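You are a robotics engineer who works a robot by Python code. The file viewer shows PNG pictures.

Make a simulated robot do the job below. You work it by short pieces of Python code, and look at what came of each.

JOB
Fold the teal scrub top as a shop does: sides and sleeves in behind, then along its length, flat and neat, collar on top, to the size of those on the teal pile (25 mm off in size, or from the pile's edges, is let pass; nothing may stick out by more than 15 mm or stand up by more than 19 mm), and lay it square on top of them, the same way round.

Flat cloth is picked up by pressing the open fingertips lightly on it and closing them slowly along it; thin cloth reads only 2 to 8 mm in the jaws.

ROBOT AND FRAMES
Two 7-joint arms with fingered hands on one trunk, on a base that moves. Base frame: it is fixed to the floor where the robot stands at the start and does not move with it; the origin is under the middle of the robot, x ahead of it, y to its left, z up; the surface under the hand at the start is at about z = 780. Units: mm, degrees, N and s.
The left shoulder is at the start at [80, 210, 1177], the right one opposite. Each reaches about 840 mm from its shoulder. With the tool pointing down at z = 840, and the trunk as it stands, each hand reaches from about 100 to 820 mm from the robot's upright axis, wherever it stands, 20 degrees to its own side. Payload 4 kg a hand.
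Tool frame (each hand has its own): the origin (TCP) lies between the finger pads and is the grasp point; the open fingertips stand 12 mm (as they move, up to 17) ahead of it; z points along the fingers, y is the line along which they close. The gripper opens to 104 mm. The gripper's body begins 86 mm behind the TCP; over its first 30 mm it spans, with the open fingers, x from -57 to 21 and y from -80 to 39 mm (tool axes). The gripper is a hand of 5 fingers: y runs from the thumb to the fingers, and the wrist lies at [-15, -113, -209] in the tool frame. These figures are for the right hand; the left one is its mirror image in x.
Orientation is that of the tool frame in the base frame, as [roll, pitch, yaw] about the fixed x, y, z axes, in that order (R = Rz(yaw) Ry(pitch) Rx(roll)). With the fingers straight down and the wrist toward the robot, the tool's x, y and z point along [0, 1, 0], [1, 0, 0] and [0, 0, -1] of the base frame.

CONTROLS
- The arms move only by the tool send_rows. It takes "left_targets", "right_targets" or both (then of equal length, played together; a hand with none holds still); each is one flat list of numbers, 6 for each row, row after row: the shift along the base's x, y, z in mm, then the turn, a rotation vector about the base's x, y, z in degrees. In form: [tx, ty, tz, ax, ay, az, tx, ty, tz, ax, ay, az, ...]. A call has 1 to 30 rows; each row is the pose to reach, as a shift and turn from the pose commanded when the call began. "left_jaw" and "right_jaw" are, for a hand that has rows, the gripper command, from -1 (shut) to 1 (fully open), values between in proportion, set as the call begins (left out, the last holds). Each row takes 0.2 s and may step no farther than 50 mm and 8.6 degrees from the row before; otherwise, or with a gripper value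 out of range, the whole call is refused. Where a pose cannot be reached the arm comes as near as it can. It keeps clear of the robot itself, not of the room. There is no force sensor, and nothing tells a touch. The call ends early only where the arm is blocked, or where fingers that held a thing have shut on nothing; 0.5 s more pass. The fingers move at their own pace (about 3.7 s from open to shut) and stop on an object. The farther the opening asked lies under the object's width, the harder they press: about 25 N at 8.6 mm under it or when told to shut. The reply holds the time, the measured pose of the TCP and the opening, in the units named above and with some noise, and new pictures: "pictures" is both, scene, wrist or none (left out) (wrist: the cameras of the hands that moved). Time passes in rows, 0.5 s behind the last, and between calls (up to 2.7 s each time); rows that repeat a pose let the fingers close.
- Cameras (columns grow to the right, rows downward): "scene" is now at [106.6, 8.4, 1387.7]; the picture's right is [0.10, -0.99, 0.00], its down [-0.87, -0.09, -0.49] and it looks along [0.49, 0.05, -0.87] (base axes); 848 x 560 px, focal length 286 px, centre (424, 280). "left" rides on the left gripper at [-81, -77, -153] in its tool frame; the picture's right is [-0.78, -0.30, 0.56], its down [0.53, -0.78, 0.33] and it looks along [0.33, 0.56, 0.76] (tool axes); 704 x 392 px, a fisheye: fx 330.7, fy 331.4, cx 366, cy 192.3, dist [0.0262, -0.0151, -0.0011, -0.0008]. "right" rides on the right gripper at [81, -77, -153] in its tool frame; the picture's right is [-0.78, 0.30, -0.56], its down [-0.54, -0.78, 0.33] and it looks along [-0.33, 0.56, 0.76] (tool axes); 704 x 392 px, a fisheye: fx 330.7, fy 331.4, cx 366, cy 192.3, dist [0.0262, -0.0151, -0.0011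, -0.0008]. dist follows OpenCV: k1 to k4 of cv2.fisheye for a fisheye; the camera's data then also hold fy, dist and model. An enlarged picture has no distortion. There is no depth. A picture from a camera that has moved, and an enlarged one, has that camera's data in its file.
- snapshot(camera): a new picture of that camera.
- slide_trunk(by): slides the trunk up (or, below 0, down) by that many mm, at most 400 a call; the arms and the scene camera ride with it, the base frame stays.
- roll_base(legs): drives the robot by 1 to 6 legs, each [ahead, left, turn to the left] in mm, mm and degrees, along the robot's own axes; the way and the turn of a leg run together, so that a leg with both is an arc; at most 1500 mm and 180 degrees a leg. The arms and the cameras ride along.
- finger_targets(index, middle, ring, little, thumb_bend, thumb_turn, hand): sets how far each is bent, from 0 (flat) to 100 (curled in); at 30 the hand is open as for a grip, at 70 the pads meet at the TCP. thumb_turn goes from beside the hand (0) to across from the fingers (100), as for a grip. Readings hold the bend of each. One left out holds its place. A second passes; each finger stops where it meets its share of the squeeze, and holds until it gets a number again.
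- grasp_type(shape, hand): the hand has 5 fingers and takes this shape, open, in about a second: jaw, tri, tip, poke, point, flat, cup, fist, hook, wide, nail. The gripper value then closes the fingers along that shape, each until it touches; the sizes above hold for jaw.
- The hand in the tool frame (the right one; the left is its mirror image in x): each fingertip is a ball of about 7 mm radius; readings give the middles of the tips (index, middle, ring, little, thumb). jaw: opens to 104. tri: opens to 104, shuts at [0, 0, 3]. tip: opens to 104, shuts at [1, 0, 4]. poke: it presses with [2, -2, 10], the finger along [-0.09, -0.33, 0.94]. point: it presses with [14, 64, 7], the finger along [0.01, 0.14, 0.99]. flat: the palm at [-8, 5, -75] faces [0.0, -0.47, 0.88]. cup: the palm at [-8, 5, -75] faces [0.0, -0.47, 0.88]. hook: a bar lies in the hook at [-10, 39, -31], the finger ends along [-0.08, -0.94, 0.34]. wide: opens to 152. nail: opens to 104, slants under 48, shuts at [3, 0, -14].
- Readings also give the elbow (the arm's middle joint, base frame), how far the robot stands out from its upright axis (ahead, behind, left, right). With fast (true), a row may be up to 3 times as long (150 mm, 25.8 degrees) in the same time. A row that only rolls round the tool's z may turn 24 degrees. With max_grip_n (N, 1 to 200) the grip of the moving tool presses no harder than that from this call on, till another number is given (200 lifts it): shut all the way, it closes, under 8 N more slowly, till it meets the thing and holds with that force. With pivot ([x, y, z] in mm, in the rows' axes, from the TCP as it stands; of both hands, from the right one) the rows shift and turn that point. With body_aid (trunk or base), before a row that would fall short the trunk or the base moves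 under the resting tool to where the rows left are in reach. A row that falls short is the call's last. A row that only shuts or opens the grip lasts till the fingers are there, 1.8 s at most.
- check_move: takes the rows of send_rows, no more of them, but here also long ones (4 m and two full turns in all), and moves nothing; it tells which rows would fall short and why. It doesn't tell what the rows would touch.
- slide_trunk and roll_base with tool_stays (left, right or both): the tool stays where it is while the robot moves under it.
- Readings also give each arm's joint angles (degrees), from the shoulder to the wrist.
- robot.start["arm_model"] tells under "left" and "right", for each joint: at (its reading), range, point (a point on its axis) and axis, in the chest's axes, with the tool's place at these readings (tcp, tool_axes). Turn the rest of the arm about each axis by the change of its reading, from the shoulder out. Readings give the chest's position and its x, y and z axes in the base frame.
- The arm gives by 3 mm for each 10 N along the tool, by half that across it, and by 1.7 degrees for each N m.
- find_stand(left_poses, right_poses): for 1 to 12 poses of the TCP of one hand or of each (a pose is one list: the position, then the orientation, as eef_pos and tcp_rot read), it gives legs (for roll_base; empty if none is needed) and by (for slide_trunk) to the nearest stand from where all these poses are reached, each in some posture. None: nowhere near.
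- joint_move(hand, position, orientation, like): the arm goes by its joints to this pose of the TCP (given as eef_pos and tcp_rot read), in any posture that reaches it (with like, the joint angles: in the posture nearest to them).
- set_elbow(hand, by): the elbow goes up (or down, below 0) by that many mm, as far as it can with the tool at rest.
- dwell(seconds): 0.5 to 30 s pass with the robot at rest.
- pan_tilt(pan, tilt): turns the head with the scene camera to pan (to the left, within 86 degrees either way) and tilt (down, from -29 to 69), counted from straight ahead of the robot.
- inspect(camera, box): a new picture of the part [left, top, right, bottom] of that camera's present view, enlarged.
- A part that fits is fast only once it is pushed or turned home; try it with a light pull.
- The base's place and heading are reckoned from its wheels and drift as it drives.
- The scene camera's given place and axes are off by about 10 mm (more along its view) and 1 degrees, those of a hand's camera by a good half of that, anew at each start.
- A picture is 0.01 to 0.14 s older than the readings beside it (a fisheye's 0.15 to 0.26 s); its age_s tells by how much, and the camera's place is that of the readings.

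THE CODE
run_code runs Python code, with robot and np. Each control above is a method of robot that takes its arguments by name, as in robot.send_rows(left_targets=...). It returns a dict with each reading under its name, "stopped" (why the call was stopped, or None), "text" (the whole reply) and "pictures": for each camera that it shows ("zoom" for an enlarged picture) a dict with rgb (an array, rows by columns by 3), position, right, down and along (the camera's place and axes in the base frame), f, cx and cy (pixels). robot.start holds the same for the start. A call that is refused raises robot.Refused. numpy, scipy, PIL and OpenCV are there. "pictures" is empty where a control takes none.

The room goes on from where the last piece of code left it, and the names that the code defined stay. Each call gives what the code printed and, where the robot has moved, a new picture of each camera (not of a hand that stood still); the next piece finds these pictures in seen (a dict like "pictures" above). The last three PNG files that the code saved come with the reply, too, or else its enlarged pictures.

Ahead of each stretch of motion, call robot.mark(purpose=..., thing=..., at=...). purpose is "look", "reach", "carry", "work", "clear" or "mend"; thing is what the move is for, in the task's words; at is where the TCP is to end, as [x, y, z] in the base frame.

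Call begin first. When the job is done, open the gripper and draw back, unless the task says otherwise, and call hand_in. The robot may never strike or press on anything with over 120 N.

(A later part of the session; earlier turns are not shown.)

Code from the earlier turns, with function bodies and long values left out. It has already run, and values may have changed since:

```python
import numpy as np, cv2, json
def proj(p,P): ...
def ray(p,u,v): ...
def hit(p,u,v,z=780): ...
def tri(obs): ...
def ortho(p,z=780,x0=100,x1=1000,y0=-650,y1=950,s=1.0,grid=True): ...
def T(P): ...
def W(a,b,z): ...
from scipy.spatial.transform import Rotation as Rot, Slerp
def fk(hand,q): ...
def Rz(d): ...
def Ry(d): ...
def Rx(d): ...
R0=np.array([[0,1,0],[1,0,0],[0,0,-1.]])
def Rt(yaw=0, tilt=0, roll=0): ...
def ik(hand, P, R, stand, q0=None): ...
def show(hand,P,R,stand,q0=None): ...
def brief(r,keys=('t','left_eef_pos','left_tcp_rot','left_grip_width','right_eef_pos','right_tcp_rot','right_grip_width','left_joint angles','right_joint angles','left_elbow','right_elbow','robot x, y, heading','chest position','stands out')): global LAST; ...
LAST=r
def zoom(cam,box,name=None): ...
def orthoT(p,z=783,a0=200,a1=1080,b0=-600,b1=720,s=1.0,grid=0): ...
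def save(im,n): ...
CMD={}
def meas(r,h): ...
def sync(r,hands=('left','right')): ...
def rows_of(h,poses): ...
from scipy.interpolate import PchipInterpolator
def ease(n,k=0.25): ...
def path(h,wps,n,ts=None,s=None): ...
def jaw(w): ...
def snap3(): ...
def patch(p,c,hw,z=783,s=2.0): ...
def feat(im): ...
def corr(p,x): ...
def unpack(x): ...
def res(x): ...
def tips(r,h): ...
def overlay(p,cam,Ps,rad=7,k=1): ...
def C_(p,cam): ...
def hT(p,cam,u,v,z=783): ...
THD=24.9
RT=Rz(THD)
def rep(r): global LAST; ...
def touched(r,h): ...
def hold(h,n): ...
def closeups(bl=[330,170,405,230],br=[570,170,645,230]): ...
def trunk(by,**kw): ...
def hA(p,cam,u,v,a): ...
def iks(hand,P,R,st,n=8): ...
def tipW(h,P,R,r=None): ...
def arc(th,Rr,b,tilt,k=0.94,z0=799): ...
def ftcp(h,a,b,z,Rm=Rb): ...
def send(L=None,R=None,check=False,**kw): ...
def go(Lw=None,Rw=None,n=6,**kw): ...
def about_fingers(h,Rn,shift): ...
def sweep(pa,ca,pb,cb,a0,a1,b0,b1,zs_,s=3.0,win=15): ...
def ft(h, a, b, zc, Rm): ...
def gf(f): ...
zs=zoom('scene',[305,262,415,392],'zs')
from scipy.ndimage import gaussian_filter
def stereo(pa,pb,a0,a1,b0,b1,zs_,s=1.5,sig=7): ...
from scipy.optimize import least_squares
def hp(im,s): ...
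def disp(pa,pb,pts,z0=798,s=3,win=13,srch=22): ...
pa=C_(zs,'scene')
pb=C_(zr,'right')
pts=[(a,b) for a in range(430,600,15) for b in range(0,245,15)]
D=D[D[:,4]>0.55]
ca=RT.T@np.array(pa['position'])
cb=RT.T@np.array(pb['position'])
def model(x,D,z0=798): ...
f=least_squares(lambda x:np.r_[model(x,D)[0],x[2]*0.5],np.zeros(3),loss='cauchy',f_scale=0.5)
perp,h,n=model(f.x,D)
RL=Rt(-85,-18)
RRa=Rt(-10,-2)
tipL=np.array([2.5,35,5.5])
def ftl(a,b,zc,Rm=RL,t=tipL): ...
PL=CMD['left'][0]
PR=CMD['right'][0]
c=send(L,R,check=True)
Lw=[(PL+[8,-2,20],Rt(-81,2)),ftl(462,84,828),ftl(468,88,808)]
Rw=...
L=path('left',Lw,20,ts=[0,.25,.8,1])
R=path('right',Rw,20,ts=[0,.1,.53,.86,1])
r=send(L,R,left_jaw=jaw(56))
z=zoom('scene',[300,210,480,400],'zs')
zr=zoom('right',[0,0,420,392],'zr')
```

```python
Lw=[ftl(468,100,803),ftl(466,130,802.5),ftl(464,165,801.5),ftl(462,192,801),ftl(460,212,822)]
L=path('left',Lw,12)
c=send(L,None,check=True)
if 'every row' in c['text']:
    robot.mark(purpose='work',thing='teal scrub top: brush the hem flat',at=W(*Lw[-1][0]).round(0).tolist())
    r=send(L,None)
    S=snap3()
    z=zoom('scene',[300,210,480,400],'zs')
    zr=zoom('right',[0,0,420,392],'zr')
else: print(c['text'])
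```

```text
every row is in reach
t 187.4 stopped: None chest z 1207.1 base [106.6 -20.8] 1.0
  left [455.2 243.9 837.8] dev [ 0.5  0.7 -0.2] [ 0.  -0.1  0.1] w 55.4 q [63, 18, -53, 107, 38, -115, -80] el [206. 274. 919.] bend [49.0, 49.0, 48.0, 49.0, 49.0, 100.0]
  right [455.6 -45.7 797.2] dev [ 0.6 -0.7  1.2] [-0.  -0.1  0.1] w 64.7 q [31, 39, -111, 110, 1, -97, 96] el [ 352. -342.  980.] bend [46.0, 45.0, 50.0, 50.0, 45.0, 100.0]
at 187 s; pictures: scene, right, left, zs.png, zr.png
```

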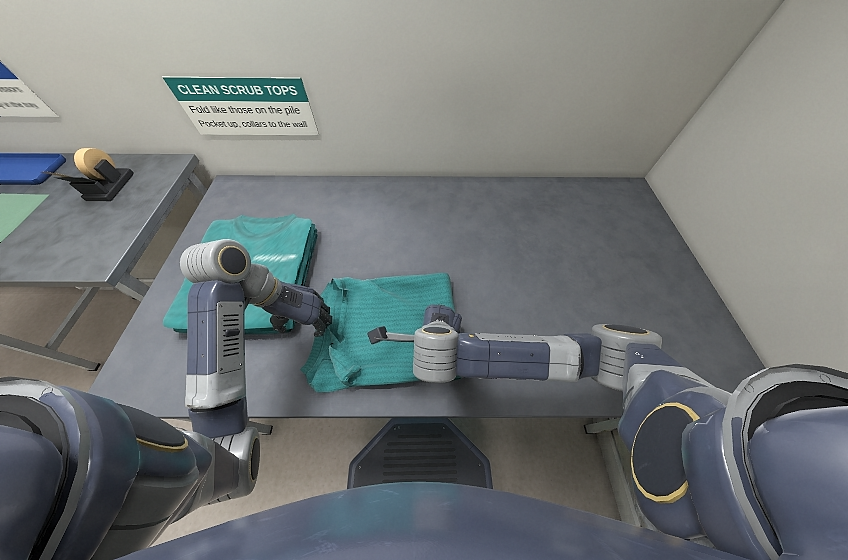

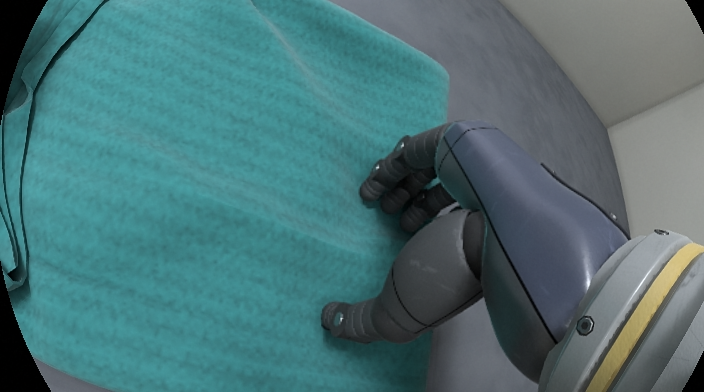

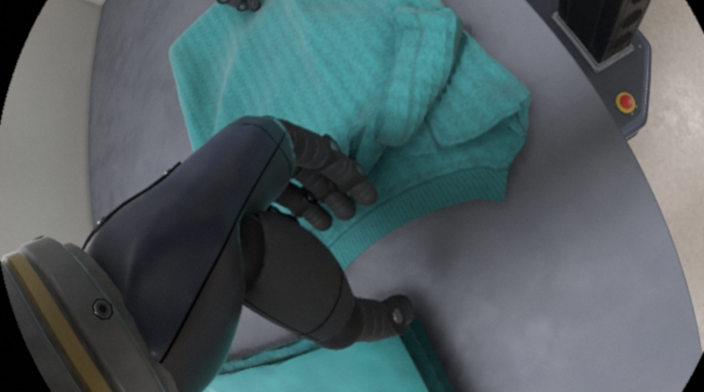

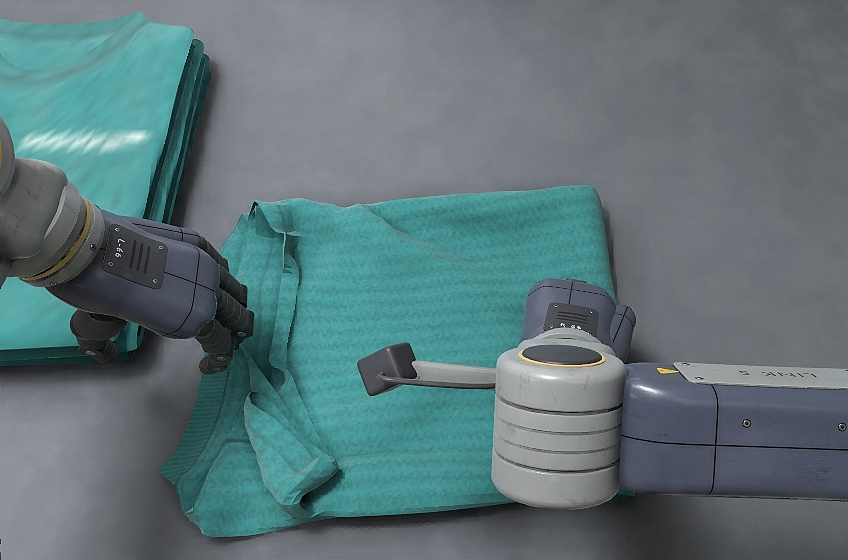

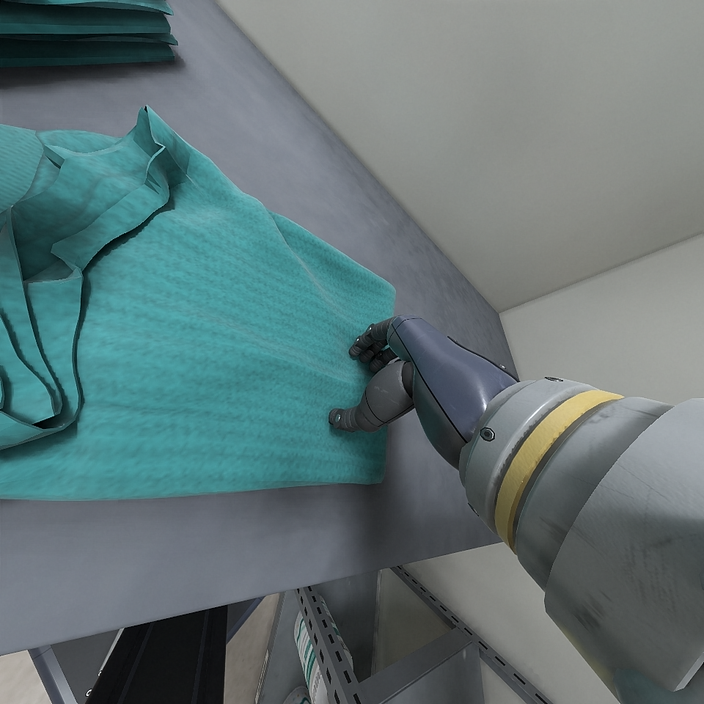

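```python
zs=zoom('scene',[295,265,400,400],'zs')
save(orthoT(C_(zs,'scene'),798,310,640,70,290,3,50),'o')
zl=zoom('left',[330,0,560,230],'zl')
zr=zoom('right',[0,0,200,330],'zr')
```

```text
at 187 s; pictures: o.png, zl.png, zr.png
```

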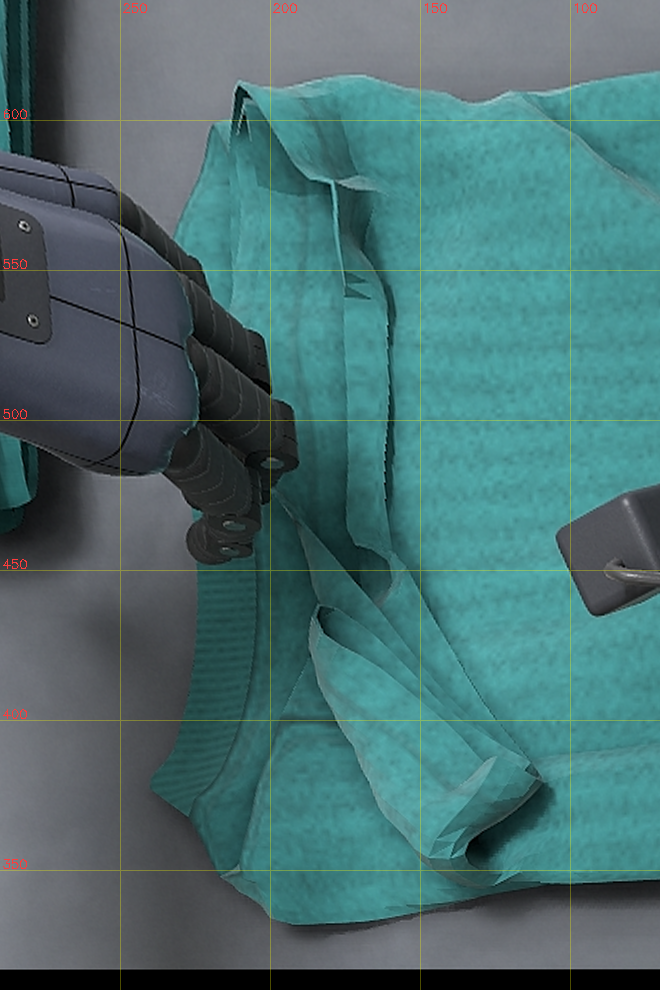

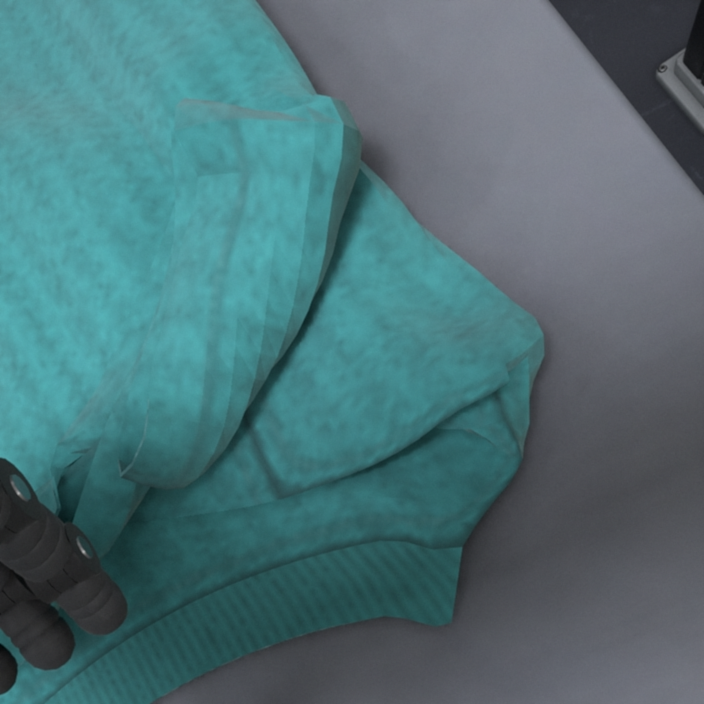

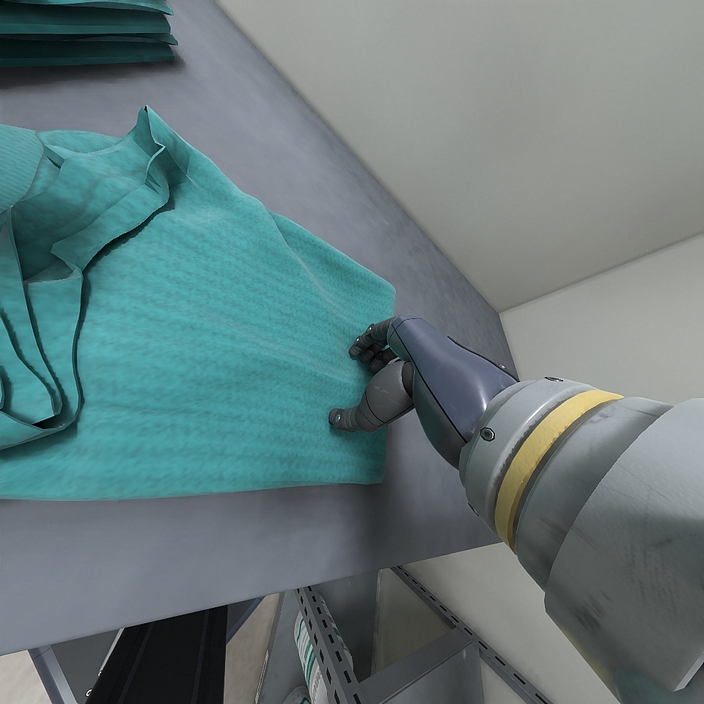

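```python
def hmap(pa,pb,alist,blist,z0=798,win=11,thr=0.5,x0=None):
    pts=[(a,b) for a in alist for b in blist]
    D=disp(pa,pb,pts,z0=z0,win=win); D=D[D[:,4]>thr]
    ca=RT.T@np.array(pa['position']); cb=RT.T@np.array(pb['position'])
    def model(x):
        p=D[:,:2]; d=D[:,2:4]-x[:2]-x[2]*np.c_[-(p[:,1]-p[:,1].mean()),p[:,0]-p[:,0].mean()]/100
        e=(p-cb[:2])/(cb[2]-z0)-(p-ca[:2])/(ca[2]-z0)
        n=np.linalg.norm(e,axis=1); h=(d*e).sum(1)/n**2; perp=(d[:,0]*e[:,1]-d[:,1]*e[:,0])/n
        return perp,h+z0,n
    x0=np.zeros(3) if x0 is None else x0
    f=least_squares(lambda x:np.r_[model(x)[0],(x[2]-x0[2])*0.5,(x[:2]-x0[:2])*0.05],x0,loss='cauchy',f_scale=0.5); print('offset',f.x.round(1),len(D),'cams',ca.round(0),cb.round(0))
    perp,h,n=model(f.x)
    print('      '+' '.join('%4d'%b for b in blist))
    for a in alist:
        row=[]
        for b in blist:
            k=np.where((D[:,0]==a)&(D[:,1]==b)&(abs(perp)<1.2))[0]
            row.append('%4d'%h[k[0]] if len(k) else '   .')
        print('%4d '%a,' '.join(row))
zr2=zoom('right',[0,0,330,392])
hmap(C_(zs,'scene'),C_(zr2,'right'),range(590,340,-15),range(210,0,-15))
zl2=zoom('left',[250,0,560,260])
hmap(C_(zs,'scene'),C_(zl2,'left'),range(500,330,-15),range(240,40,-15))
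print(robot.start['arm_model']['left'] if False else [ (j['range']) for j in robot.start['arm_model']['left']['joints']] if 'joints' in robot.start['arm_model']['left'] else robot.start['arm_model']['left'].keys())
```

```text
offset [-0.3  1.5 -0.1] 163 cams [ 211.  -20. 1424.] [393.  46. 954.]
       210  195  180  165  150  135  120  105   90   75   60   45   30   15
 590     .    .    .    .    .  812  815  815  812  809    .  803    .    .
 575   803  824  827  803  800    .    .  813  816    .  803  801  799  799
 560     .    .  825  802  797  800  803  806  812  812    .    .    .  798
 545     .  799    .    .  798  801  802  802  803  803  805  808    .    .
 530     .    .  803  802  801  801  802  802  801  801  801  804  806  805
 515     .    .    .    .    .  799  800  801  801  800  800  800  801  803
 500     .    .  767    .    .  797  798  799  800  799  797  798  798  798
 485     .    .    .    .    .  797  797  797    .    .    .  798  797  798
 470     .    .    .    .    .  797  797    .    .    .    .    .  798  798
 455     .    .    .    .  798  797  798    .    .    .    .    .    .  801
 440     .    .    .    .  799  798  798    .    .    .    .    .    .    .
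 425     .    .    .    .    .    .  801  806    .  812  805  802  800  799
 410     .    .    .    .    .  803  804  807  807  806  801  799  798  797
 395     .  792    .    .    .    .    .  805  806  805  801  800  799  798
 380     .    .    .    .    .    .    .  808  808  807  807  806  806  805
 365     .    .    .    .    .    .    .  805  808  808  807    .    .    .
 350     .    .    .  790    .    .    .    .    .    .    .    .    .    .
offset [1.3 3.7 0. ] 98 cams [ 211.  -20. 1424.] [ 380.  264. 1000.]
       240  225  210  195  180  165  150  135  120  105   90   75   60   45
 500     .    .    .    .    .    .    .    .    .    .  798  796  794  794
 485     .    .    .    .    .    .    .    .    .    .    .    .    .  794
 470     .    .    .    .    .    .    .    .  795    .    .    .    .    .
 455   778    .    .    .    .    .    .  795  796    .    .    .    .    .
 440   781    .  781    .    .    .    .  794  796    .    .    .    .    .
 425   780  782  781    .    .    .    .    .  799    .    .  806  807    .
 410   781  782  782  787  797  814    .  799  800  804  805  805    .  796
 395   781  783    .  790    .    .  815    .    .  802  803  802  798  796
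 380   783  786    .  793    .    .  817    .    .    .    .  806  805    .
 365   783  787    .    .  795    .    .    .    .    .    .  806    .    .
 350     .  785  805    .  791    .    .    .    .    .    .    .    .    .
 335     .  777  800  791  788  785    .    .    .    .    .    .    .    .
dict_keys(['at', 'range', 'point', 'axis', 'slides', 'tcp', 'tool_axes'])
at 187 s; pictures: 320_zoom.png, 321_zoom.png
```

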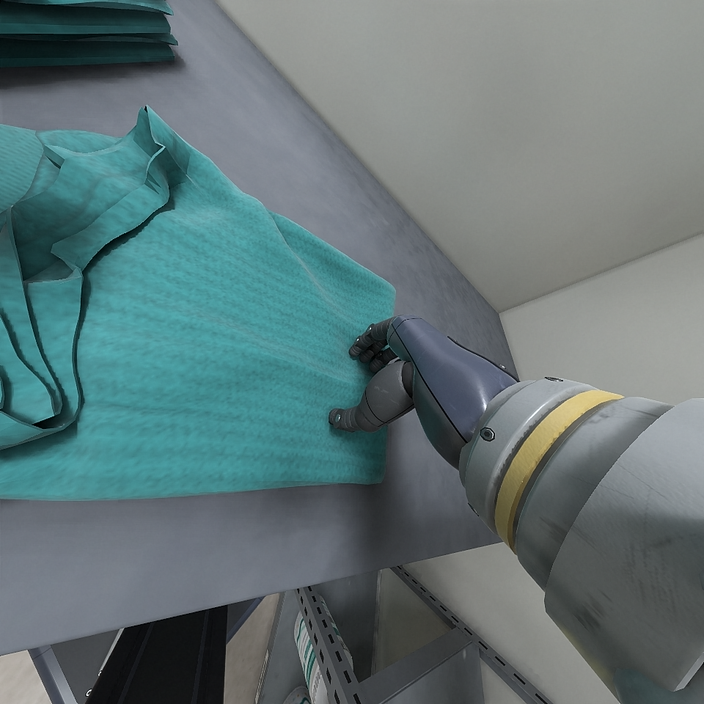

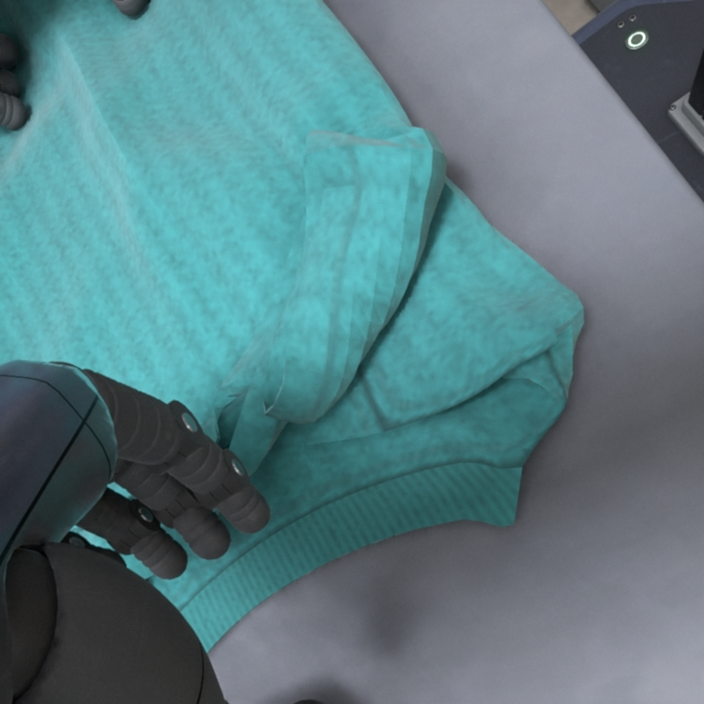

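```python
RN=Rt(-66,-10); tN=np.array([2.5,46,4.3])
Lw=[ftl(440,170,838,Rt(-78,-14),np.array([2.5,40,4.3])),ftl(404,92,836,RN,tN),ftl(399,84,818,RN,tN),ftl(395,95,810.5,RN,tN),ftl(380,130,808,RN,tN),ftl(367,160,805.5,RN,tN),ftl(352,192,803,RN,tN),ftl(348,204,822,RN,tN)]
L1=path('left',Lw[:3],9,ts=[0,.36,.84,1])
c=send(L1+[w for w in Lw[3:]],None,check=True)
if 'every row' in c['text']:
    robot.mark(purpose='reach',thing='teal scrub top: near hem corner',at=W(*Lw[2][0]).round(0).tolist())
    r=send(L1,None,left_jaw=jaw(78))
    robot.mark(purpose='work',thing='teal scrub top: brush the hem flat',at=W(*Lw[-1][0]).round(0).tolist())
    r=send(path('left',Lw[3:],12),None)
    zs=zoom('scene',[295,265,400,400],'zs')
    save(orthoT(C_(zs,'scene'),798,310,640,70,290,3,50),'o')
    zr=zoom('right',[0,0,200,330],'zr')
else: print(c['text'])
```

```text
every row is in reach
t 189.9 stopped: None chest z 1208.3 base [106.6 -20.8] 1.0
  left [378.7 123.9 830.5] dev [0.1 0.2 0.3] [-0.   0.3 -0.1] w 77.2 q [104, 34, -124, 127, 44, -82, -33] el [123. 358. 966.] bend [40.0, 40.0, 40.0, 43.0, 40.0, 99.0]
  right [455.4 -45.5 797.2] dev [ 0.4 -0.5  1.2] [-0.  -0.1  0.1] w 64.4 q [31, 39, -111, 110, 1, -97, 96] el [ 352. -342.  981.] bend [46.0, 45.0, 50.0, 51.0, 45.0, 100.0]
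t 192.8 stopped: None chest z 1207.8 base [106.7 -20.9] 1.0
  left [327.8 244.9 833.8] dev [ 0.2  1.2 -0.4] [-0.2  0.1  0.1] w 77.2 q [101, 88, -134, 127, 81, -37, -47] el [ 107.  483. 1210.] bend [40.0, 40.0, 40.0, 43.0, 40.0, 99.0]
  right [455.4 -45.1 797.1] dev [ 0.4 -0.1  1.1] [-0.  -0.1  0.1] w 64.0 q [31, 39, -111, 110, 1, -97, 96] el [ 352. -341.  981.] bend [46.0, 46.0, 51.0, 51.0, 45.0, 100.0]
at 193 s; pictures: scene, left, zs.png, o.png, zr.png
```

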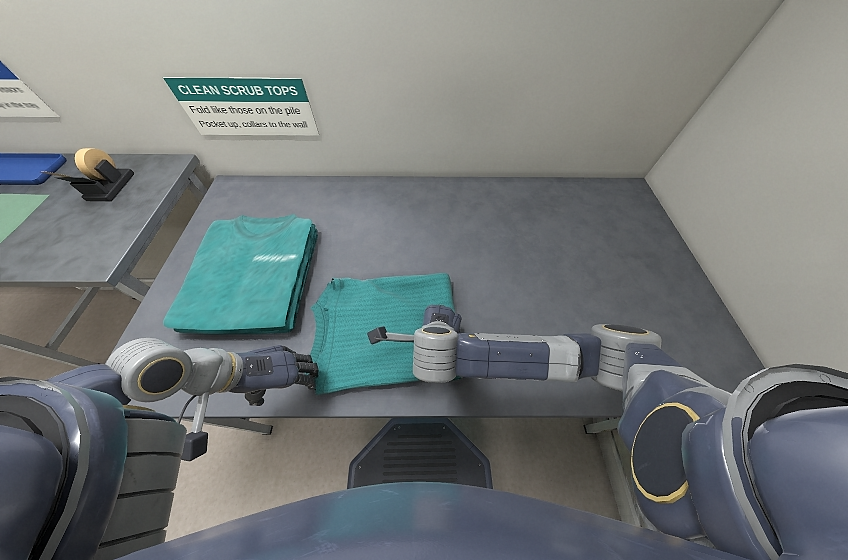

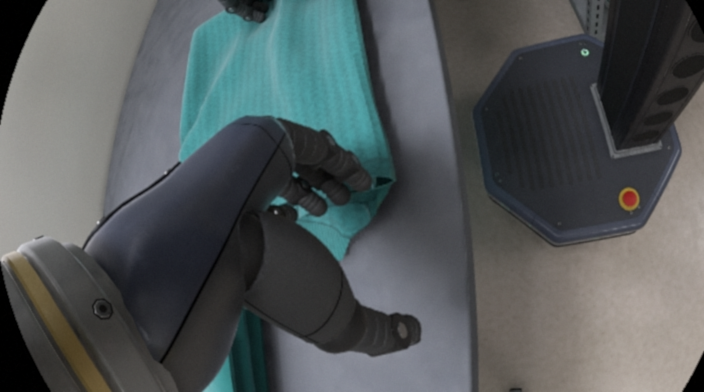

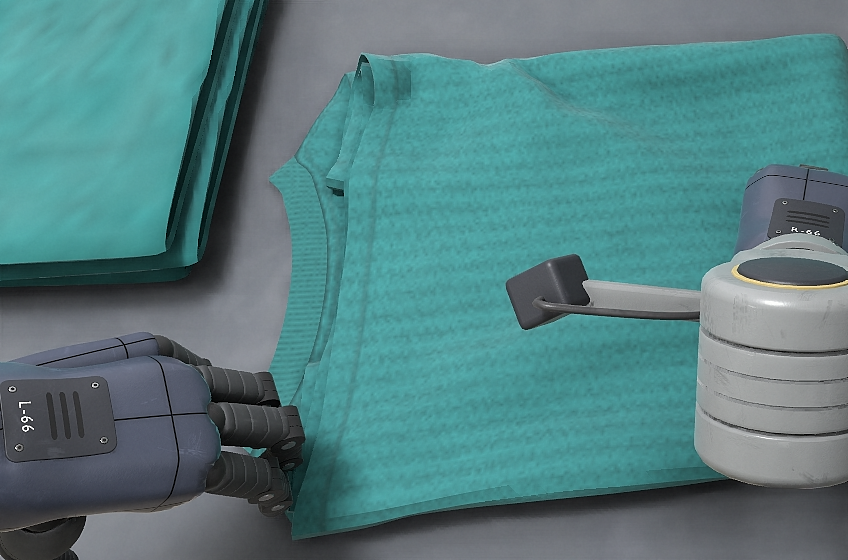

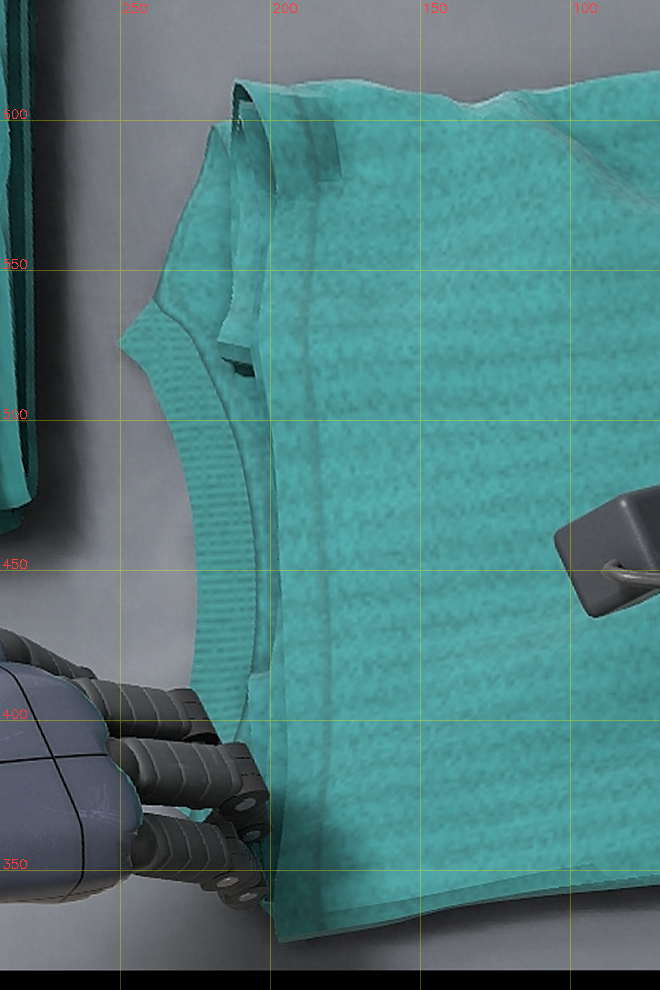

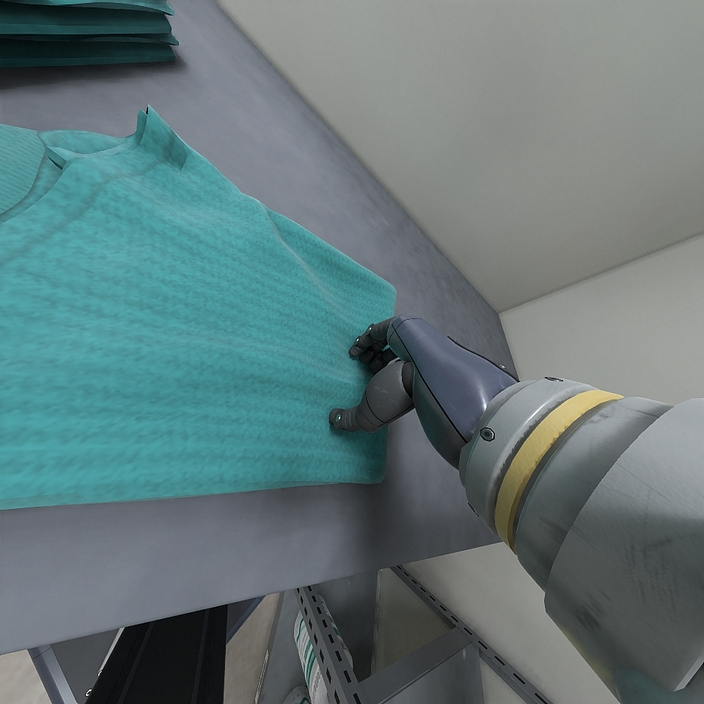

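```python
G0=np.array([483.,60,0]); M0=np.array([467.,209,0])
TH=86.; Mf=np.array([242.,100,0]); Gf=Mf-Rz(TH)@(M0-G0); print(Gf)
LP=(np.array([550.,116,799.5]),Rt(-75,0)); RP=(np.array([455.,-45,795.3]),RRa)
def rigid(s):
    th=TH*float(PchipInterpolator([0,.4,.85,1],[0,.5,.98,1])(s))
    k=float(PchipInterpolator([0,.35,.7,1],[0,.04,.4,1])(s))
    G=G0+k*(Gf-G0)
    return lambda P:G+Rz(th)@(np.array(P)-G0), Rz(th)
def rot_rows(n,LP,RP):
    L=[];R=[]
    for s in ease(n):
        f,Rr=rigid(min(s,1)); L.append((f(LP[0]),Rr@LP[1])); R.append((f(RP[0]),Rr@RP[1]))
    return L,R
for s in np.linspace(0,1,9):
    f,_=rigid(s); print(round(s,2),[f(np.r_[p,0])[:2].round(0).tolist() for p in ((612,212),(525,250),(327,197),(640,-90),(358,-107))])
Lr,Rr_=rot_rows(18,LP,RP)
Lw=[(np.array([400,210,850]),Rt(-70,-7)),(np.array([545,120,835]),Rt(-75,0)),LP]
L0=path('left',Lw,10)
c=send(L0+Lr,hold('right',10)+Rr_,check=True); print(c['text'][:1500])
print(Lr[-1][0],Rr_[-1][0])
print(robot.start['arm_model']['left']['range'])
```

```text
[391.75314707 105.56731022   0.        ]
0.0 [[612.0, 212.0], [525.0, 250.0], [327.0, 197.0], [640.0, -90.0], [358.0, -107.0]]
0.12 [[571.0, 239.0], [477.0, 255.0], [298.0, 155.0], [671.0, -47.0], [402.0, -132.0]]
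0.25 [[525.0, 255.0], [430.0, 249.0], [279.0, 110.0], [690.0, 1.0], [448.0, -145.0]]
0.38 [[478.0, 262.0], [387.0, 234.0], [271.0, 65.0], [695.0, 50.0], [492.0, -146.0]]
0.5 [[423.0, 260.0], [341.0, 212.0], [267.0, 21.0], [684.0, 105.0], [531.0, -133.0]]
0.62 [[363.0, 250.0], [295.0, 183.0], [271.0, -20.0], [654.0, 164.0], [565.0, -105.0]]
0.75 [[313.0, 236.0], [260.0, 157.0], [277.0, -47.0], [615.0, 209.0], [582.0, -71.0]]
0.88 [[279.0, 235.0], [233.0, 152.0], [267.0, -50.0], [582.0, 235.0], [573.0, -47.0]]
1.0 [[249.0, 245.0], [205.0, 161.0], [244.0, -40.0], [552.0, 252.0], [550.0, -31.0]]
left hand would fall short: row 22, 23, 24, 25, 26, 27, 28 (row 22: joint 3 at its end (1 is at the shoulder); short by 4.0 mm and 1.0 degrees; another posture of the arm reaches the last pose; with body_aid the robot looks for a place from which the rows are in reach)
left hand would fall short: row 22, 23, 24, 25, 26, 27, 28 (row 22: joint 3 at its end (1 is at the shoulder); short by 4.0 mm and 1.0 degrees; another posture of the arm reaches the last pose; with body_aid the robot looks for a place from which the rows are in reach)
left fingertips at the last pose, as now bent (base frame): [[276.0, 326.0, 795.0], [266.0, 340.0, 795.0], [256.0, 353.0, 799.0], [246.0, 364.0, 812.0], [197.0, 276.0, 796.0]]
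right fingertips at the last pose, as now bent (base frame): [[406.0, 308.0, 790.0], [423.0, 312.0, 790.0], [439.0, 309.0, 794.0], [455.0, 314.0, 806.0], [428.0, 231.0, 794.0]]
[340.56324399 176.31046411 799.5       ] [494.54419108  70.31108707 795.3       ]
[[-107.0, 107.0], [-66.0, 124.0], [-147.0, 147.0], [2.0, 147.0], [-164.0, 164.0], [-115.0, 115.0], [-172.0, 172.0]]
at 193 s; pictures: scene
```

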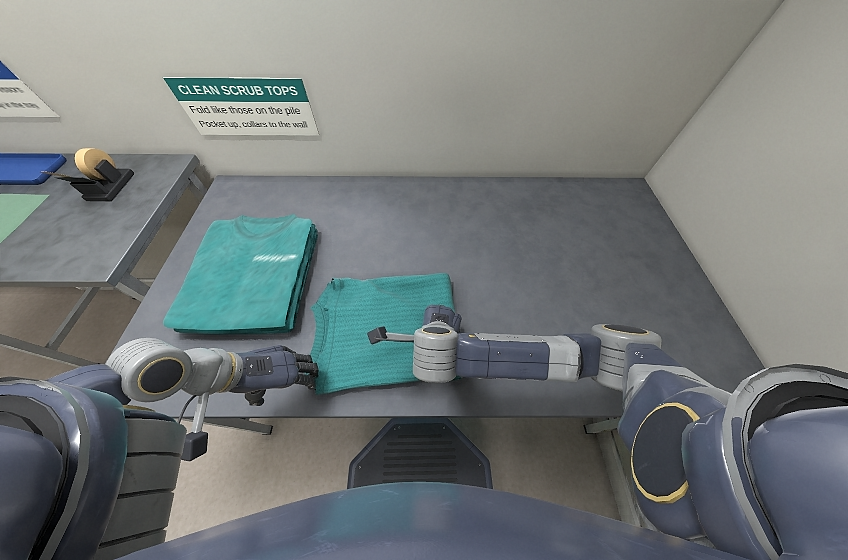

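```python
def Rg(h,tilt,out=12):
    # hand pitched about the table's b axis; wrist swung outward by 'out' about the closing line
    s=1 if h=='left' else -1
    return Ry(-tilt)@Rx(-s*out)@R0
print(Rg('left',90)@np.array([0,0,-200]),Rg('right',90)@np.array([0,0,-200]))
for st in [(-100,100,0,1000),(-150,100,0,1000),(-200,100,0,1000),(-200,100,0,900),(-250,100,0,1050),(-200,100,0,1100),(-150,100,0,900),(-280,100,0,950)]:
    for tl in (80,100):
        iks('left',np.array([266,212,770]),Rg('left',tl),st,n=3)
```

```text
[-1.95629520e+02  4.15823382e+01  4.34384795e-14] [-1.95629520e+02 -4.15823382e+01  4.34384795e-14]
left [266 212 770] (-100, 100, 0, 1000) 3 [(np.float64(25.0), [-5, -41, -7, 109, -3, 49, 0], [-232.0, 330.0, 785.0]), (np.float64(22.0), [-79, -44, 14, 109, -121, -73, 132], [-69.0, 527.0, 798.0])]
left [266 212 770] (-100, 100, 0, 1000) 3 [(np.float64(38.0), [-10, -28, -4, 90, -2, 74, -3], [-179.0, 339.0, 745.0]), (np.float64(18.0), [-89, -36, 23, 90, -134, -90, 139], [-35.0, 502.0, 770.0])]
left [266 212 770] (-150, 100, 0, 1000) 3 [(np.float64(35.0), [-6, -31, -6, 105, -2, 42, 1], [-241.0, 330.0, 752.0]), (np.float64(27.0), [-80, -39, 25, 105, -120, -63, 136], [-117.0, 507.0, 778.0])]
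left [266 212 770] (-150, 100, 0, 1000) 4 [(np.float64(45.0), [-13, -20, 0, 86, 0, 70, -3], [-188.0, 337.0, 724.0]), (np.float64(15.0), [91, -44, -34, 86, 113, -100, -140], [-78.0, 88.0, 797.0])]
left [266 212 770] (-200, 100, 0, 1000) 4 [(np.float64(45.0), [-9, -21, -3, 100, 0, 37, 1], [-245.0, 330.0, 726.0]), (np.float64(44.0), [10, -22, -14, 100, -14, 38, 12], [-250.0, 293.0, 728.0])]
left [266 212 770] (-200, 100, 0, 1000) 4 [(np.float64(48.0), [-17, -11, 5, 80, -1, 67, -1], [-195.0, 330.0, 709.0]), (np.float64(46.0), [30, -13, -30, 80, -16, 69, 9], [-200.0, 277.0, 712.0])]
left [266 212 770] (-200, 100, 0, 900) 4 [(np.float64(28.0), [1, -20, -10, 119, -10, 18, 10], [-242.0, 312.0, 624.0]), (np.float64(28.0), [-4, -19, -7, 119, -5, 18, 5], [-240.0, 320.0, 624.0])]
left [266 212 770] (-200, 100, 0, 900) 4 [(np.float64(46.0), [-14, -13, 3, 101, -2, 49, 0], [-207.0, 330.0, 613.0]), (np.float64(24.0), [83, -40, -52, 101, 119, -72, -137], [-162.0, 112.0, 677.0])]
left [266 212 770] (-250, 100, 0, 1050) 4 [(np.float64(56.0), [-16, -10, 4, 83, 1, 43, 2], [-240.0, 327.0, 758.0]), (np.float64(20.0), [82, 27, -127, 83, 54, 57, -30], [-167.0, 458.0, 789.0])]
left [266 212 770] (-250, 100, 0, 1050) 3 [(np.float64(39.0), [-17, 2, 9, 59, -4, 76, 2], [-183.0, 309.0, 750.0]), (np.float64(37.0), [62, 13, -93, 59, 21, 78, -11], [-158.0, 379.0, 758.0])]
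left [266 212 770] (-200, 100, 0, 1100) 4 [(np.float64(50.0), [-14, -16, 1, 77, 3, 55, 0], [-219.0, 334.0, 817.0]), (np.float64(20.0), [87, -37, -38, 77, 110, -79, -143], [-144.0, 119.0, 869.0])]
left [266 212 770] (-200, 100, 0, 1100) 4 [(np.float64(28.0), [47, -3, -52, 52, -8, 87, 2], [-153.0, 299.0, 801.0]), (np.float64(28.0), [-19, -2, 8, 52, -2, 87, -1], [-151.0, 316.0, 801.0])]
left [266 212 770] (-150, 100, 0, 900) 4 [(np.float64(22.0), [-3, -32, -9, 125, -6, 24, 4], [-246.0, 320.0, 655.0]), (np.float64(22.0), [-70, -39, 28, 125, -114, -45, 124], [-150.0, 496.0, 678.0])]
left [266 212 770] (-150, 100, 0, 900) 4 [(np.float64(39.0), [-11, -23, -2, 108, -2, 52, -1], [-206.0, 335.0, 632.0]), (np.float64(20.0), [-87, -38, 37, 108, -131, -68, 138], [-95.0, 504.0, 673.0])]
left [266 212 770] (-280, 100, 0, 950) 4 [(np.float64(48.0), [33, -6, -38, 99, -17, 24, 17], [-249.0, 293.0, 654.0]), (np.float64(48.0), [-16, -5, 6, 99, -2, 23, 6], [-246.0, 319.0, 653.0])]
left [266 212 770] (-280, 100, 0, 950) 3 [(np.float64(59.0), [-17, 2, 10, 79, -6, 56, 5], [-210.0, 308.0, 650.0]), (np.float64(43.0), [64, 16, -90, 79, 23, 58, -13], [-185.0, 391.0, 662.0])]
at 193 s; pictures: none, as the robot has not moved
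```

```python
for yaw,pp in ((-90,(550,112)),(-100,(548,108)),(-110,(548,105)),(-120,(545,105))):
    LP=(np.array([pp[0],pp[1],799.5]),Rt(yaw,0))
    Lr,Rr_=rot_rows(18,LP,RP)
    Lw=[(np.array([400,205,850]),Rt(-70+(yaw+66)*0.3,-7)),(LP[0]+[-4,4,32],Rt(yaw,0)),LP]
    L0=path('left',Lw,10)
    print(yaw,Lr[-1][0].round(0))
    c=send(L0+Lr,hold('right',10)+Rr_,check=True)
```

```text
-90 [345. 176. 800.]
left hand would fall short: row 23, 24, 25, 26, 27, 28 (row 23: joint 3 at its end (1 is at the shoulder); short by 11.0 mm and 4.0 degrees; another posture of the arm reaches the last pose; with body_aid the robot looks for a place from which the rows are in reach)
-100 [348. 174. 800.]
left hand would fall short: row 24, 25, 26, 27, 28 (row 24: joint 3 at its end (1 is at the shoulder); short by 16.0 mm and 3.0 degrees; another posture of the arm reaches the last pose; with body_aid the robot looks for a place from which the rows are in reach)
-110 [351. 174. 800.]
left hand would fall short: row 25, 26, 27, 28 (row 25: joint 1, 3 at its end (1 is at the shoulder); short by 15.0 mm and 1.0 degrees; another posture of the arm reaches the last pose; with body_aid the robot looks for a place from which the rows are in reach)
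-120 [351. 171. 800.]
left hand would fall short: row 26, 27, 28 (row 26: joint 1, 3 at its end (1 is at the shoulder); short by 11.0 mm and 1.0 degrees; another posture of the arm reaches the last pose; with body_aid the robot looks for a place from which the rows are in reach)
at 193 s; pictures: scene
```

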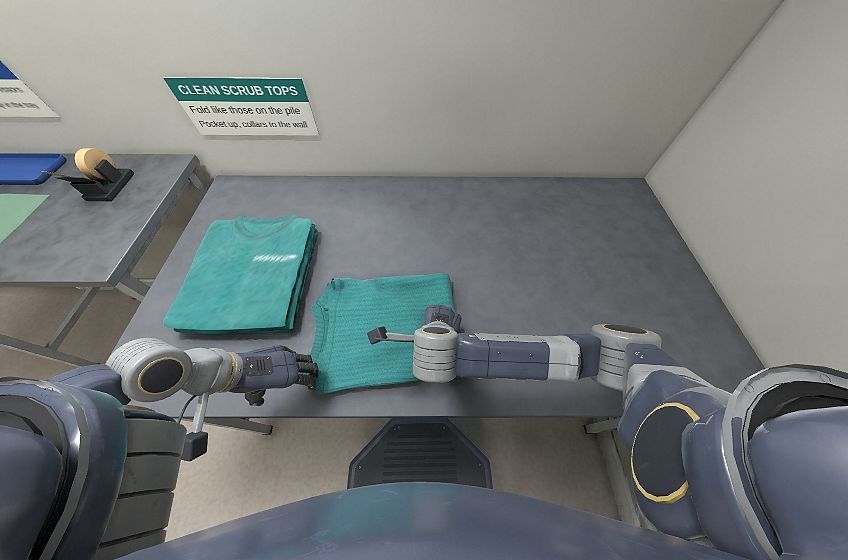

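```python
LP=(np.array([548.,116,799.5]),Rt(-72,0))
Lr,Rr_=rot_rows(18,LP,RP)
for st in [(-90,100,0,1207),(-110,100,0,1207),(-110,100,0,1120),(-130,100,0,1120)]:
    iks('left',*LP,st,n=2); iks('left',*Lr[-1],st,n=2); iks('right',*RP,st,n=2); iks('right',*Rr_[-1],st,n=2); print()
```

```text
left [548.  116.  799.5] (-90, 100, 0, 1207) 4 [(np.float64(20.0), [1, 62, -50, 22, 79, -60, -68], [248.0, 327.0, 1058.0]), (np.float64(20.0), [3, 70, -93, 22, 122, -52, -70], [268.0, 345.0, 1106.0])]
left [340.42373105 174.31533601 799.5       ] (-90, 100, 0, 1207) 4 [(np.float64(35.0), [-28, 3, -4, 102, -26, -80, 45], [-13.0, 311.0, 907.0]), (np.float64(27.0), [39, 37, -100, 102, 0, -88, 80], [119.0, 440.0, 971.0])]
right [455.  -45.  795.3] (-90, 100, 0, 1207) 4 [(np.float64(48.0), [39, 55, -96, 84, 23, -67, 69], [169.0, -281.0, 1039.0]), (np.float64(45.0), [39, 47, -86, 84, 17, -70, 60], [144.0, -262.0, 1001.0])]
right [494.54419108  70.31108707 795.3       ] (-90, 100, 0, 1207) 4 [(np.float64(43.0), [12, 55, -60, 45, 75, -63, -59], [219.0, -178.0, 1028.0]), (np.float64(43.0), [14, 59, -72, 45, 86, -58, -59], [230.0, -193.0, 1050.0])]

left [548.  116.  799.5] (-110, 100, 0, 1207) 0 []
left [340.42373105 174.31533601 799.5       ] (-110, 100, 0, 1207) 4 [(np.float64(36.0), [-26, 7, -5, 99, -25, -79, 43], [-18.0, 304.0, 907.0]), (np.float64(29.0), [36, 38, -95, 99, 2, -86, 78], [107.0, 435.0, 973.0])]
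right [455.  -45.  795.3] (-110, 100, 0, 1207) 4 [(np.float64(50.0), [36, 55, -92, 80, 24, -65, 66], [154.0, -270.0, 1034.0]), (np.float64(47.0), [35, 48, -84, 80, 18, -68, 59], [137.0, -255.0, 1006.0])]
right [494.54419108  70.31108707 795.3       ] (-110, 100, 0, 1207) 4 [(np.float64(34.0), [7, 57, -52, 36, 74, -64, -64], [209.0, -156.0, 1034.0]), (np.float64(34.0), [9, 60, -65, 36, 84, -60, -64], [217.0, -169.0, 1051.0])]

left [548.  116.  799.5] (-110, 100, 0, 1120) 4 [(np.float64(23.0), [2, 70, -51, 25, 79, -67, -62], [245.0, 333.0, 1009.0]), (np.float64(23.0), [5, 79, -93, 25, 122, -58, -64], [260.0, 353.0, 1066.0])]
left [340.42373105 174.31533601 799.5       ] (-110, 100, 0, 1120) 4 [(np.float64(20.0), [-22, 15, -9, 108, -23, -95, 37], [26.0, 290.0, 826.0]), (np.float64(19.0), [30, 57, -93, 108, 21, -96, 86], [177.0, 454.0, 960.0])]
right [455.  -45.  795.3] (-110, 100, 0, 1120) 4 [(np.float64(38.0), [36, 62, -84, 88, 31, -77, 62], [169.0, -281.0, 977.0]), (np.float64(35.0), [35, 56, -78, 88, 26, -80, 57], [159.0, -268.0, 951.0])]
right [494.54419108  70.31108707 795.3       ] (-110, 100, 0, 1120) 4 [(np.float64(45.0), [14, 66, -64, 47, 83, -68, -53], [226.0, -191.0, 991.0]), (np.float64(42.0), [11, 62, -53, 47, 73, -73, -54], [220.0, -176.0, 972.0])]

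left [548.  116.  799.5] (-130, 100, 0, 1120) 4 [(np.float64(5.0), [-5, 76, -45, 7, 79, -67, -71], [236.0, 296.0, 1037.0]), (np.float64(5.0), [-4, 79, -91, 7, 125, -64, -72], [242.0, 308.0, 1064.0])]
left [340.42373105 174.31533601 799.5       ] (-130, 100, 0, 1120) 4 [(np.float64(22.0), [29, 61, -93, 105, 24, -93, 87], [168.0, 455.0, 977.0]), (np.float64(22.0), [15, 101, -125, 105, -128, 66, -60], [225.0, 402.0, 1189.0])]
right [455.  -45.  795.3] (-130, 100, 0, 1120) 4 [(np.float64(40.0), [33, 63, -83, 83, 32, -75, 61], [159.0, -274.0, 983.0]), (np.float64(38.0), [32, 58, -77, 83, 28, -77, 56], [149.0, -261.0, 957.0])]
right [494.54419108  70.31108707 795.3       ] (-130, 100, 0, 1120) 4 [(np.float64(37.0), [7, 65, -50, 39, 74, -72, -59], [210.0, -159.0, 983.0]), (np.float64(37.0), [9, 67, -57, 39, 80, -70, -58], [213.0, -167.0, 993.0])]
at 193 s; pictures: none, as the robot has not moved
```

```python
def base_now():
    x,y,h=LAST['robot x, y, heading']; p=RT.T@np.array([x,y,0]); return p[0],p[1],h-THD
def leg_to(a,b,h=0):
    a0,b0,h0=base_now(); d=Rz(-h0)@np.array([a-a0,b-b0,0]); return [round(float(d[0]),1),round(float(d[1]),1),round(float(h-h0),1)]
lg=leg_to(-85,100,1.0); print(lg)
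robot.mark(purpose='reach',thing='teal scrub top: stand for turning it and gripping its collar end',at=W(538,116,800).round(0).tolist())
r=robot.roll_base(legs=[lg],tool_stays='both'); rep(r); sync(r)
zs=zoom('scene',[340,130,600,330],'zs')
save(orthoT(C_(zs,'scene'),798,260,700,-180,340,1.8,50),'o')
```

```text
[-189.6, 124.2, 0.0]
t 198.1 stopped: None chest z 1207.9 base [-83.3 103.6] 0.9
  left [326.2 245.6 833.8] dev [-1.4  1.9 -0.4] [-0.1  0.2 -0. ] w 77.2 q [54, 74, -109, 101, 78, -49, -18] el [ 143.  563. 1130.] bend [40.0, 40.0, 40.0, 43.0, 40.0, 99.0]
  right [453.1 -44.4 796.9] dev [-1.9  0.6  0.9] [-0.  -0.1  0. ] w 59.3 q [42, 57, -100, 88, 23, -67, 72] el [ 174. -287. 1048.] bend [48.0, 48.0, 52.0, 52.0, 48.0, 100.0]
at 198 s; pictures: scene, right, zs.png, o.png
```

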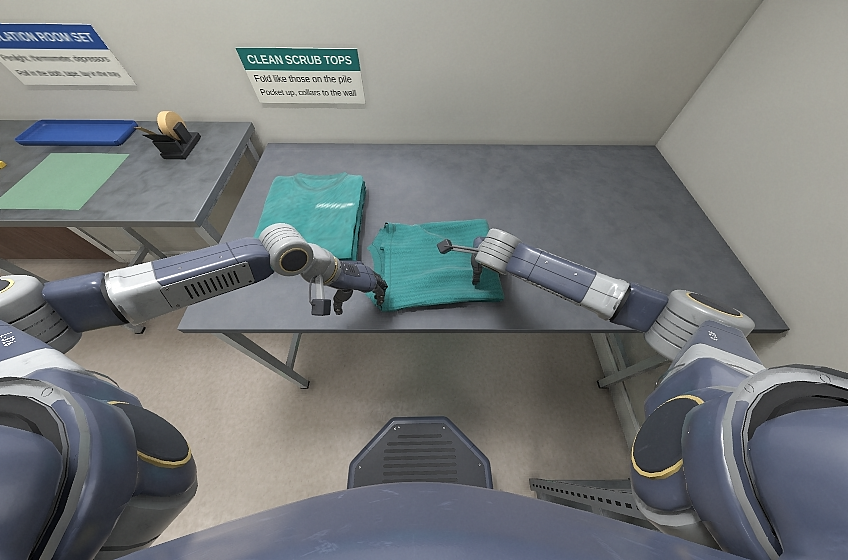

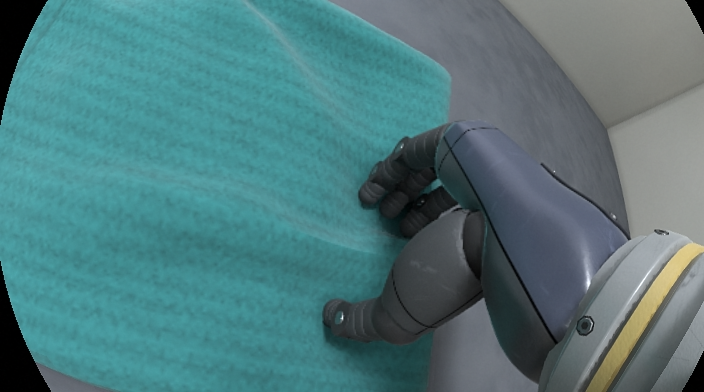

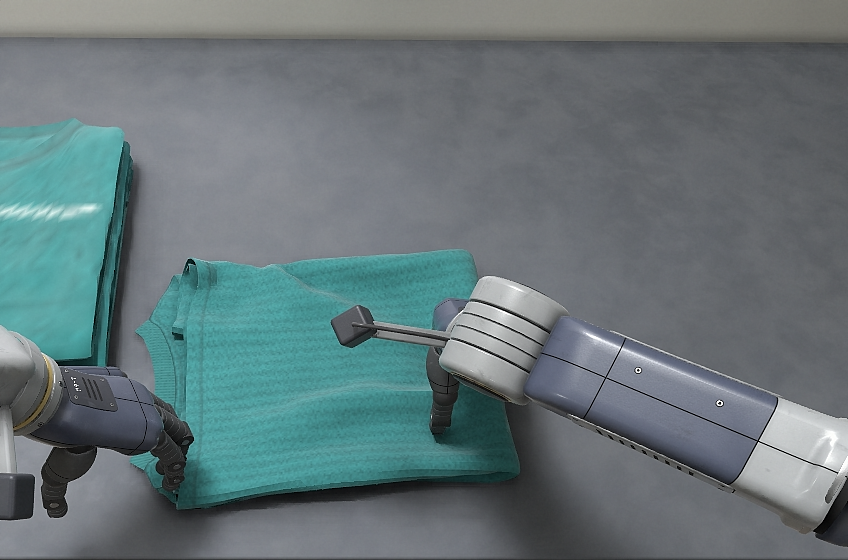

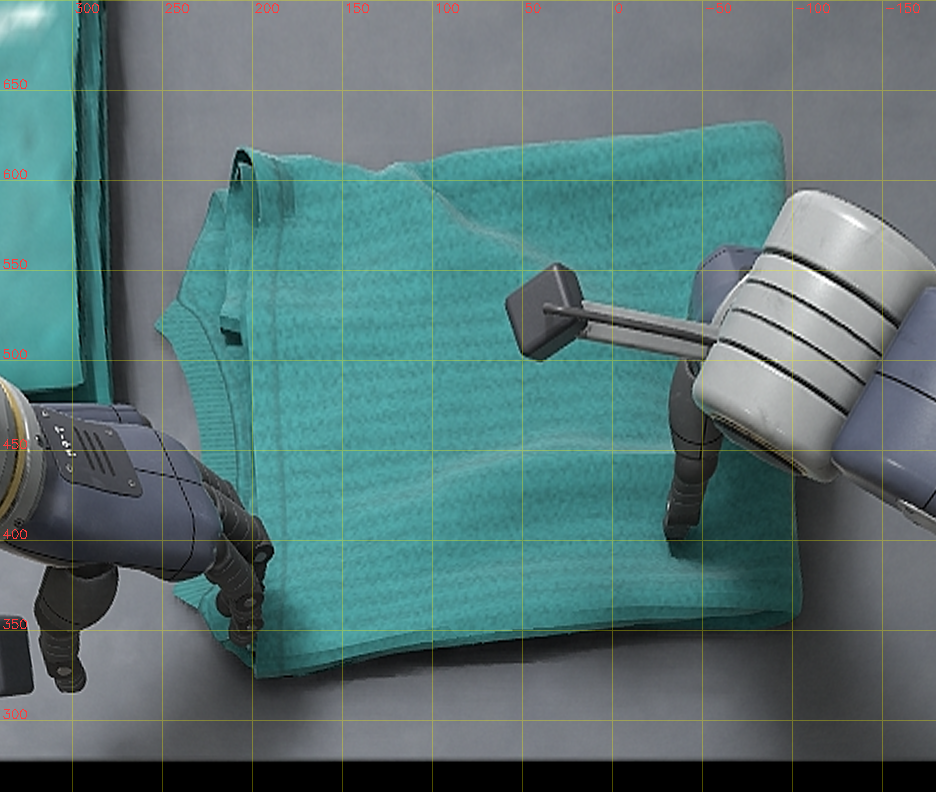

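```python
ze=zoom('scene',[170,290,330,395],'ze')
ze2=zoom('scene',[340,280,500,385],'ze2')
S=snap3(); save(S['left']['rgb'],'l')
def edge_scan(p,cam,bs,z=778,a0=260,a1=320):
    im=orthoT(C_(p,cam),z,a0,a1,min(bs)-10,max(bs)+10,4).astype(float).mean(2)
    for b in bs:
        c=int((max(bs)+10-b)*4); col=im[:,c-20:c+20].mean(1); g=np.gradient(gaussian_filter(col,1.5))
        i=g[8:-8].argmin()+8; j=g[8:-8].argmax()+8
        print(b,'dark step at a=%.1f (%.1f)'%(a1-(i+.5)/4,g[i]),'light step at a=%.1f (%.1f)'%(a1-(j+.5)/4,g[j]))
edge_scan(ze2,'scene',[-50,0,50,100,150,200,250])
edge_scan(ze,'scene',[400,500,600])
```

```text
-50 dark step at a=285.9 (-6.7) light step at a=276.9 (11.1)
0 dark step at a=285.9 (-8.0) light step at a=276.9 (10.2)
50 dark step at a=285.6 (-9.5) light step at a=276.9 (11.0)
100 dark step at a=285.6 (-9.1) light step at a=276.9 (11.0)
150 dark step at a=285.9 (-8.3) light step at a=276.9 (8.5)
200 dark step at a=285.6 (-5.2) light step at a=276.9 (8.0)
250 dark step at a=286.1 (-3.2) light step at a=276.9 (7.6)
400 dark step at a=285.9 (-8.5) light step at a=276.9 (12.1)
500 dark step at a=285.6 (-8.9) light step at a=276.9 (14.4)
600 dark step at a=285.9 (-8.9) light step at a=276.9 (15.2)
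at 198 s; pictures: ze.png, ze2.png, l.png
```

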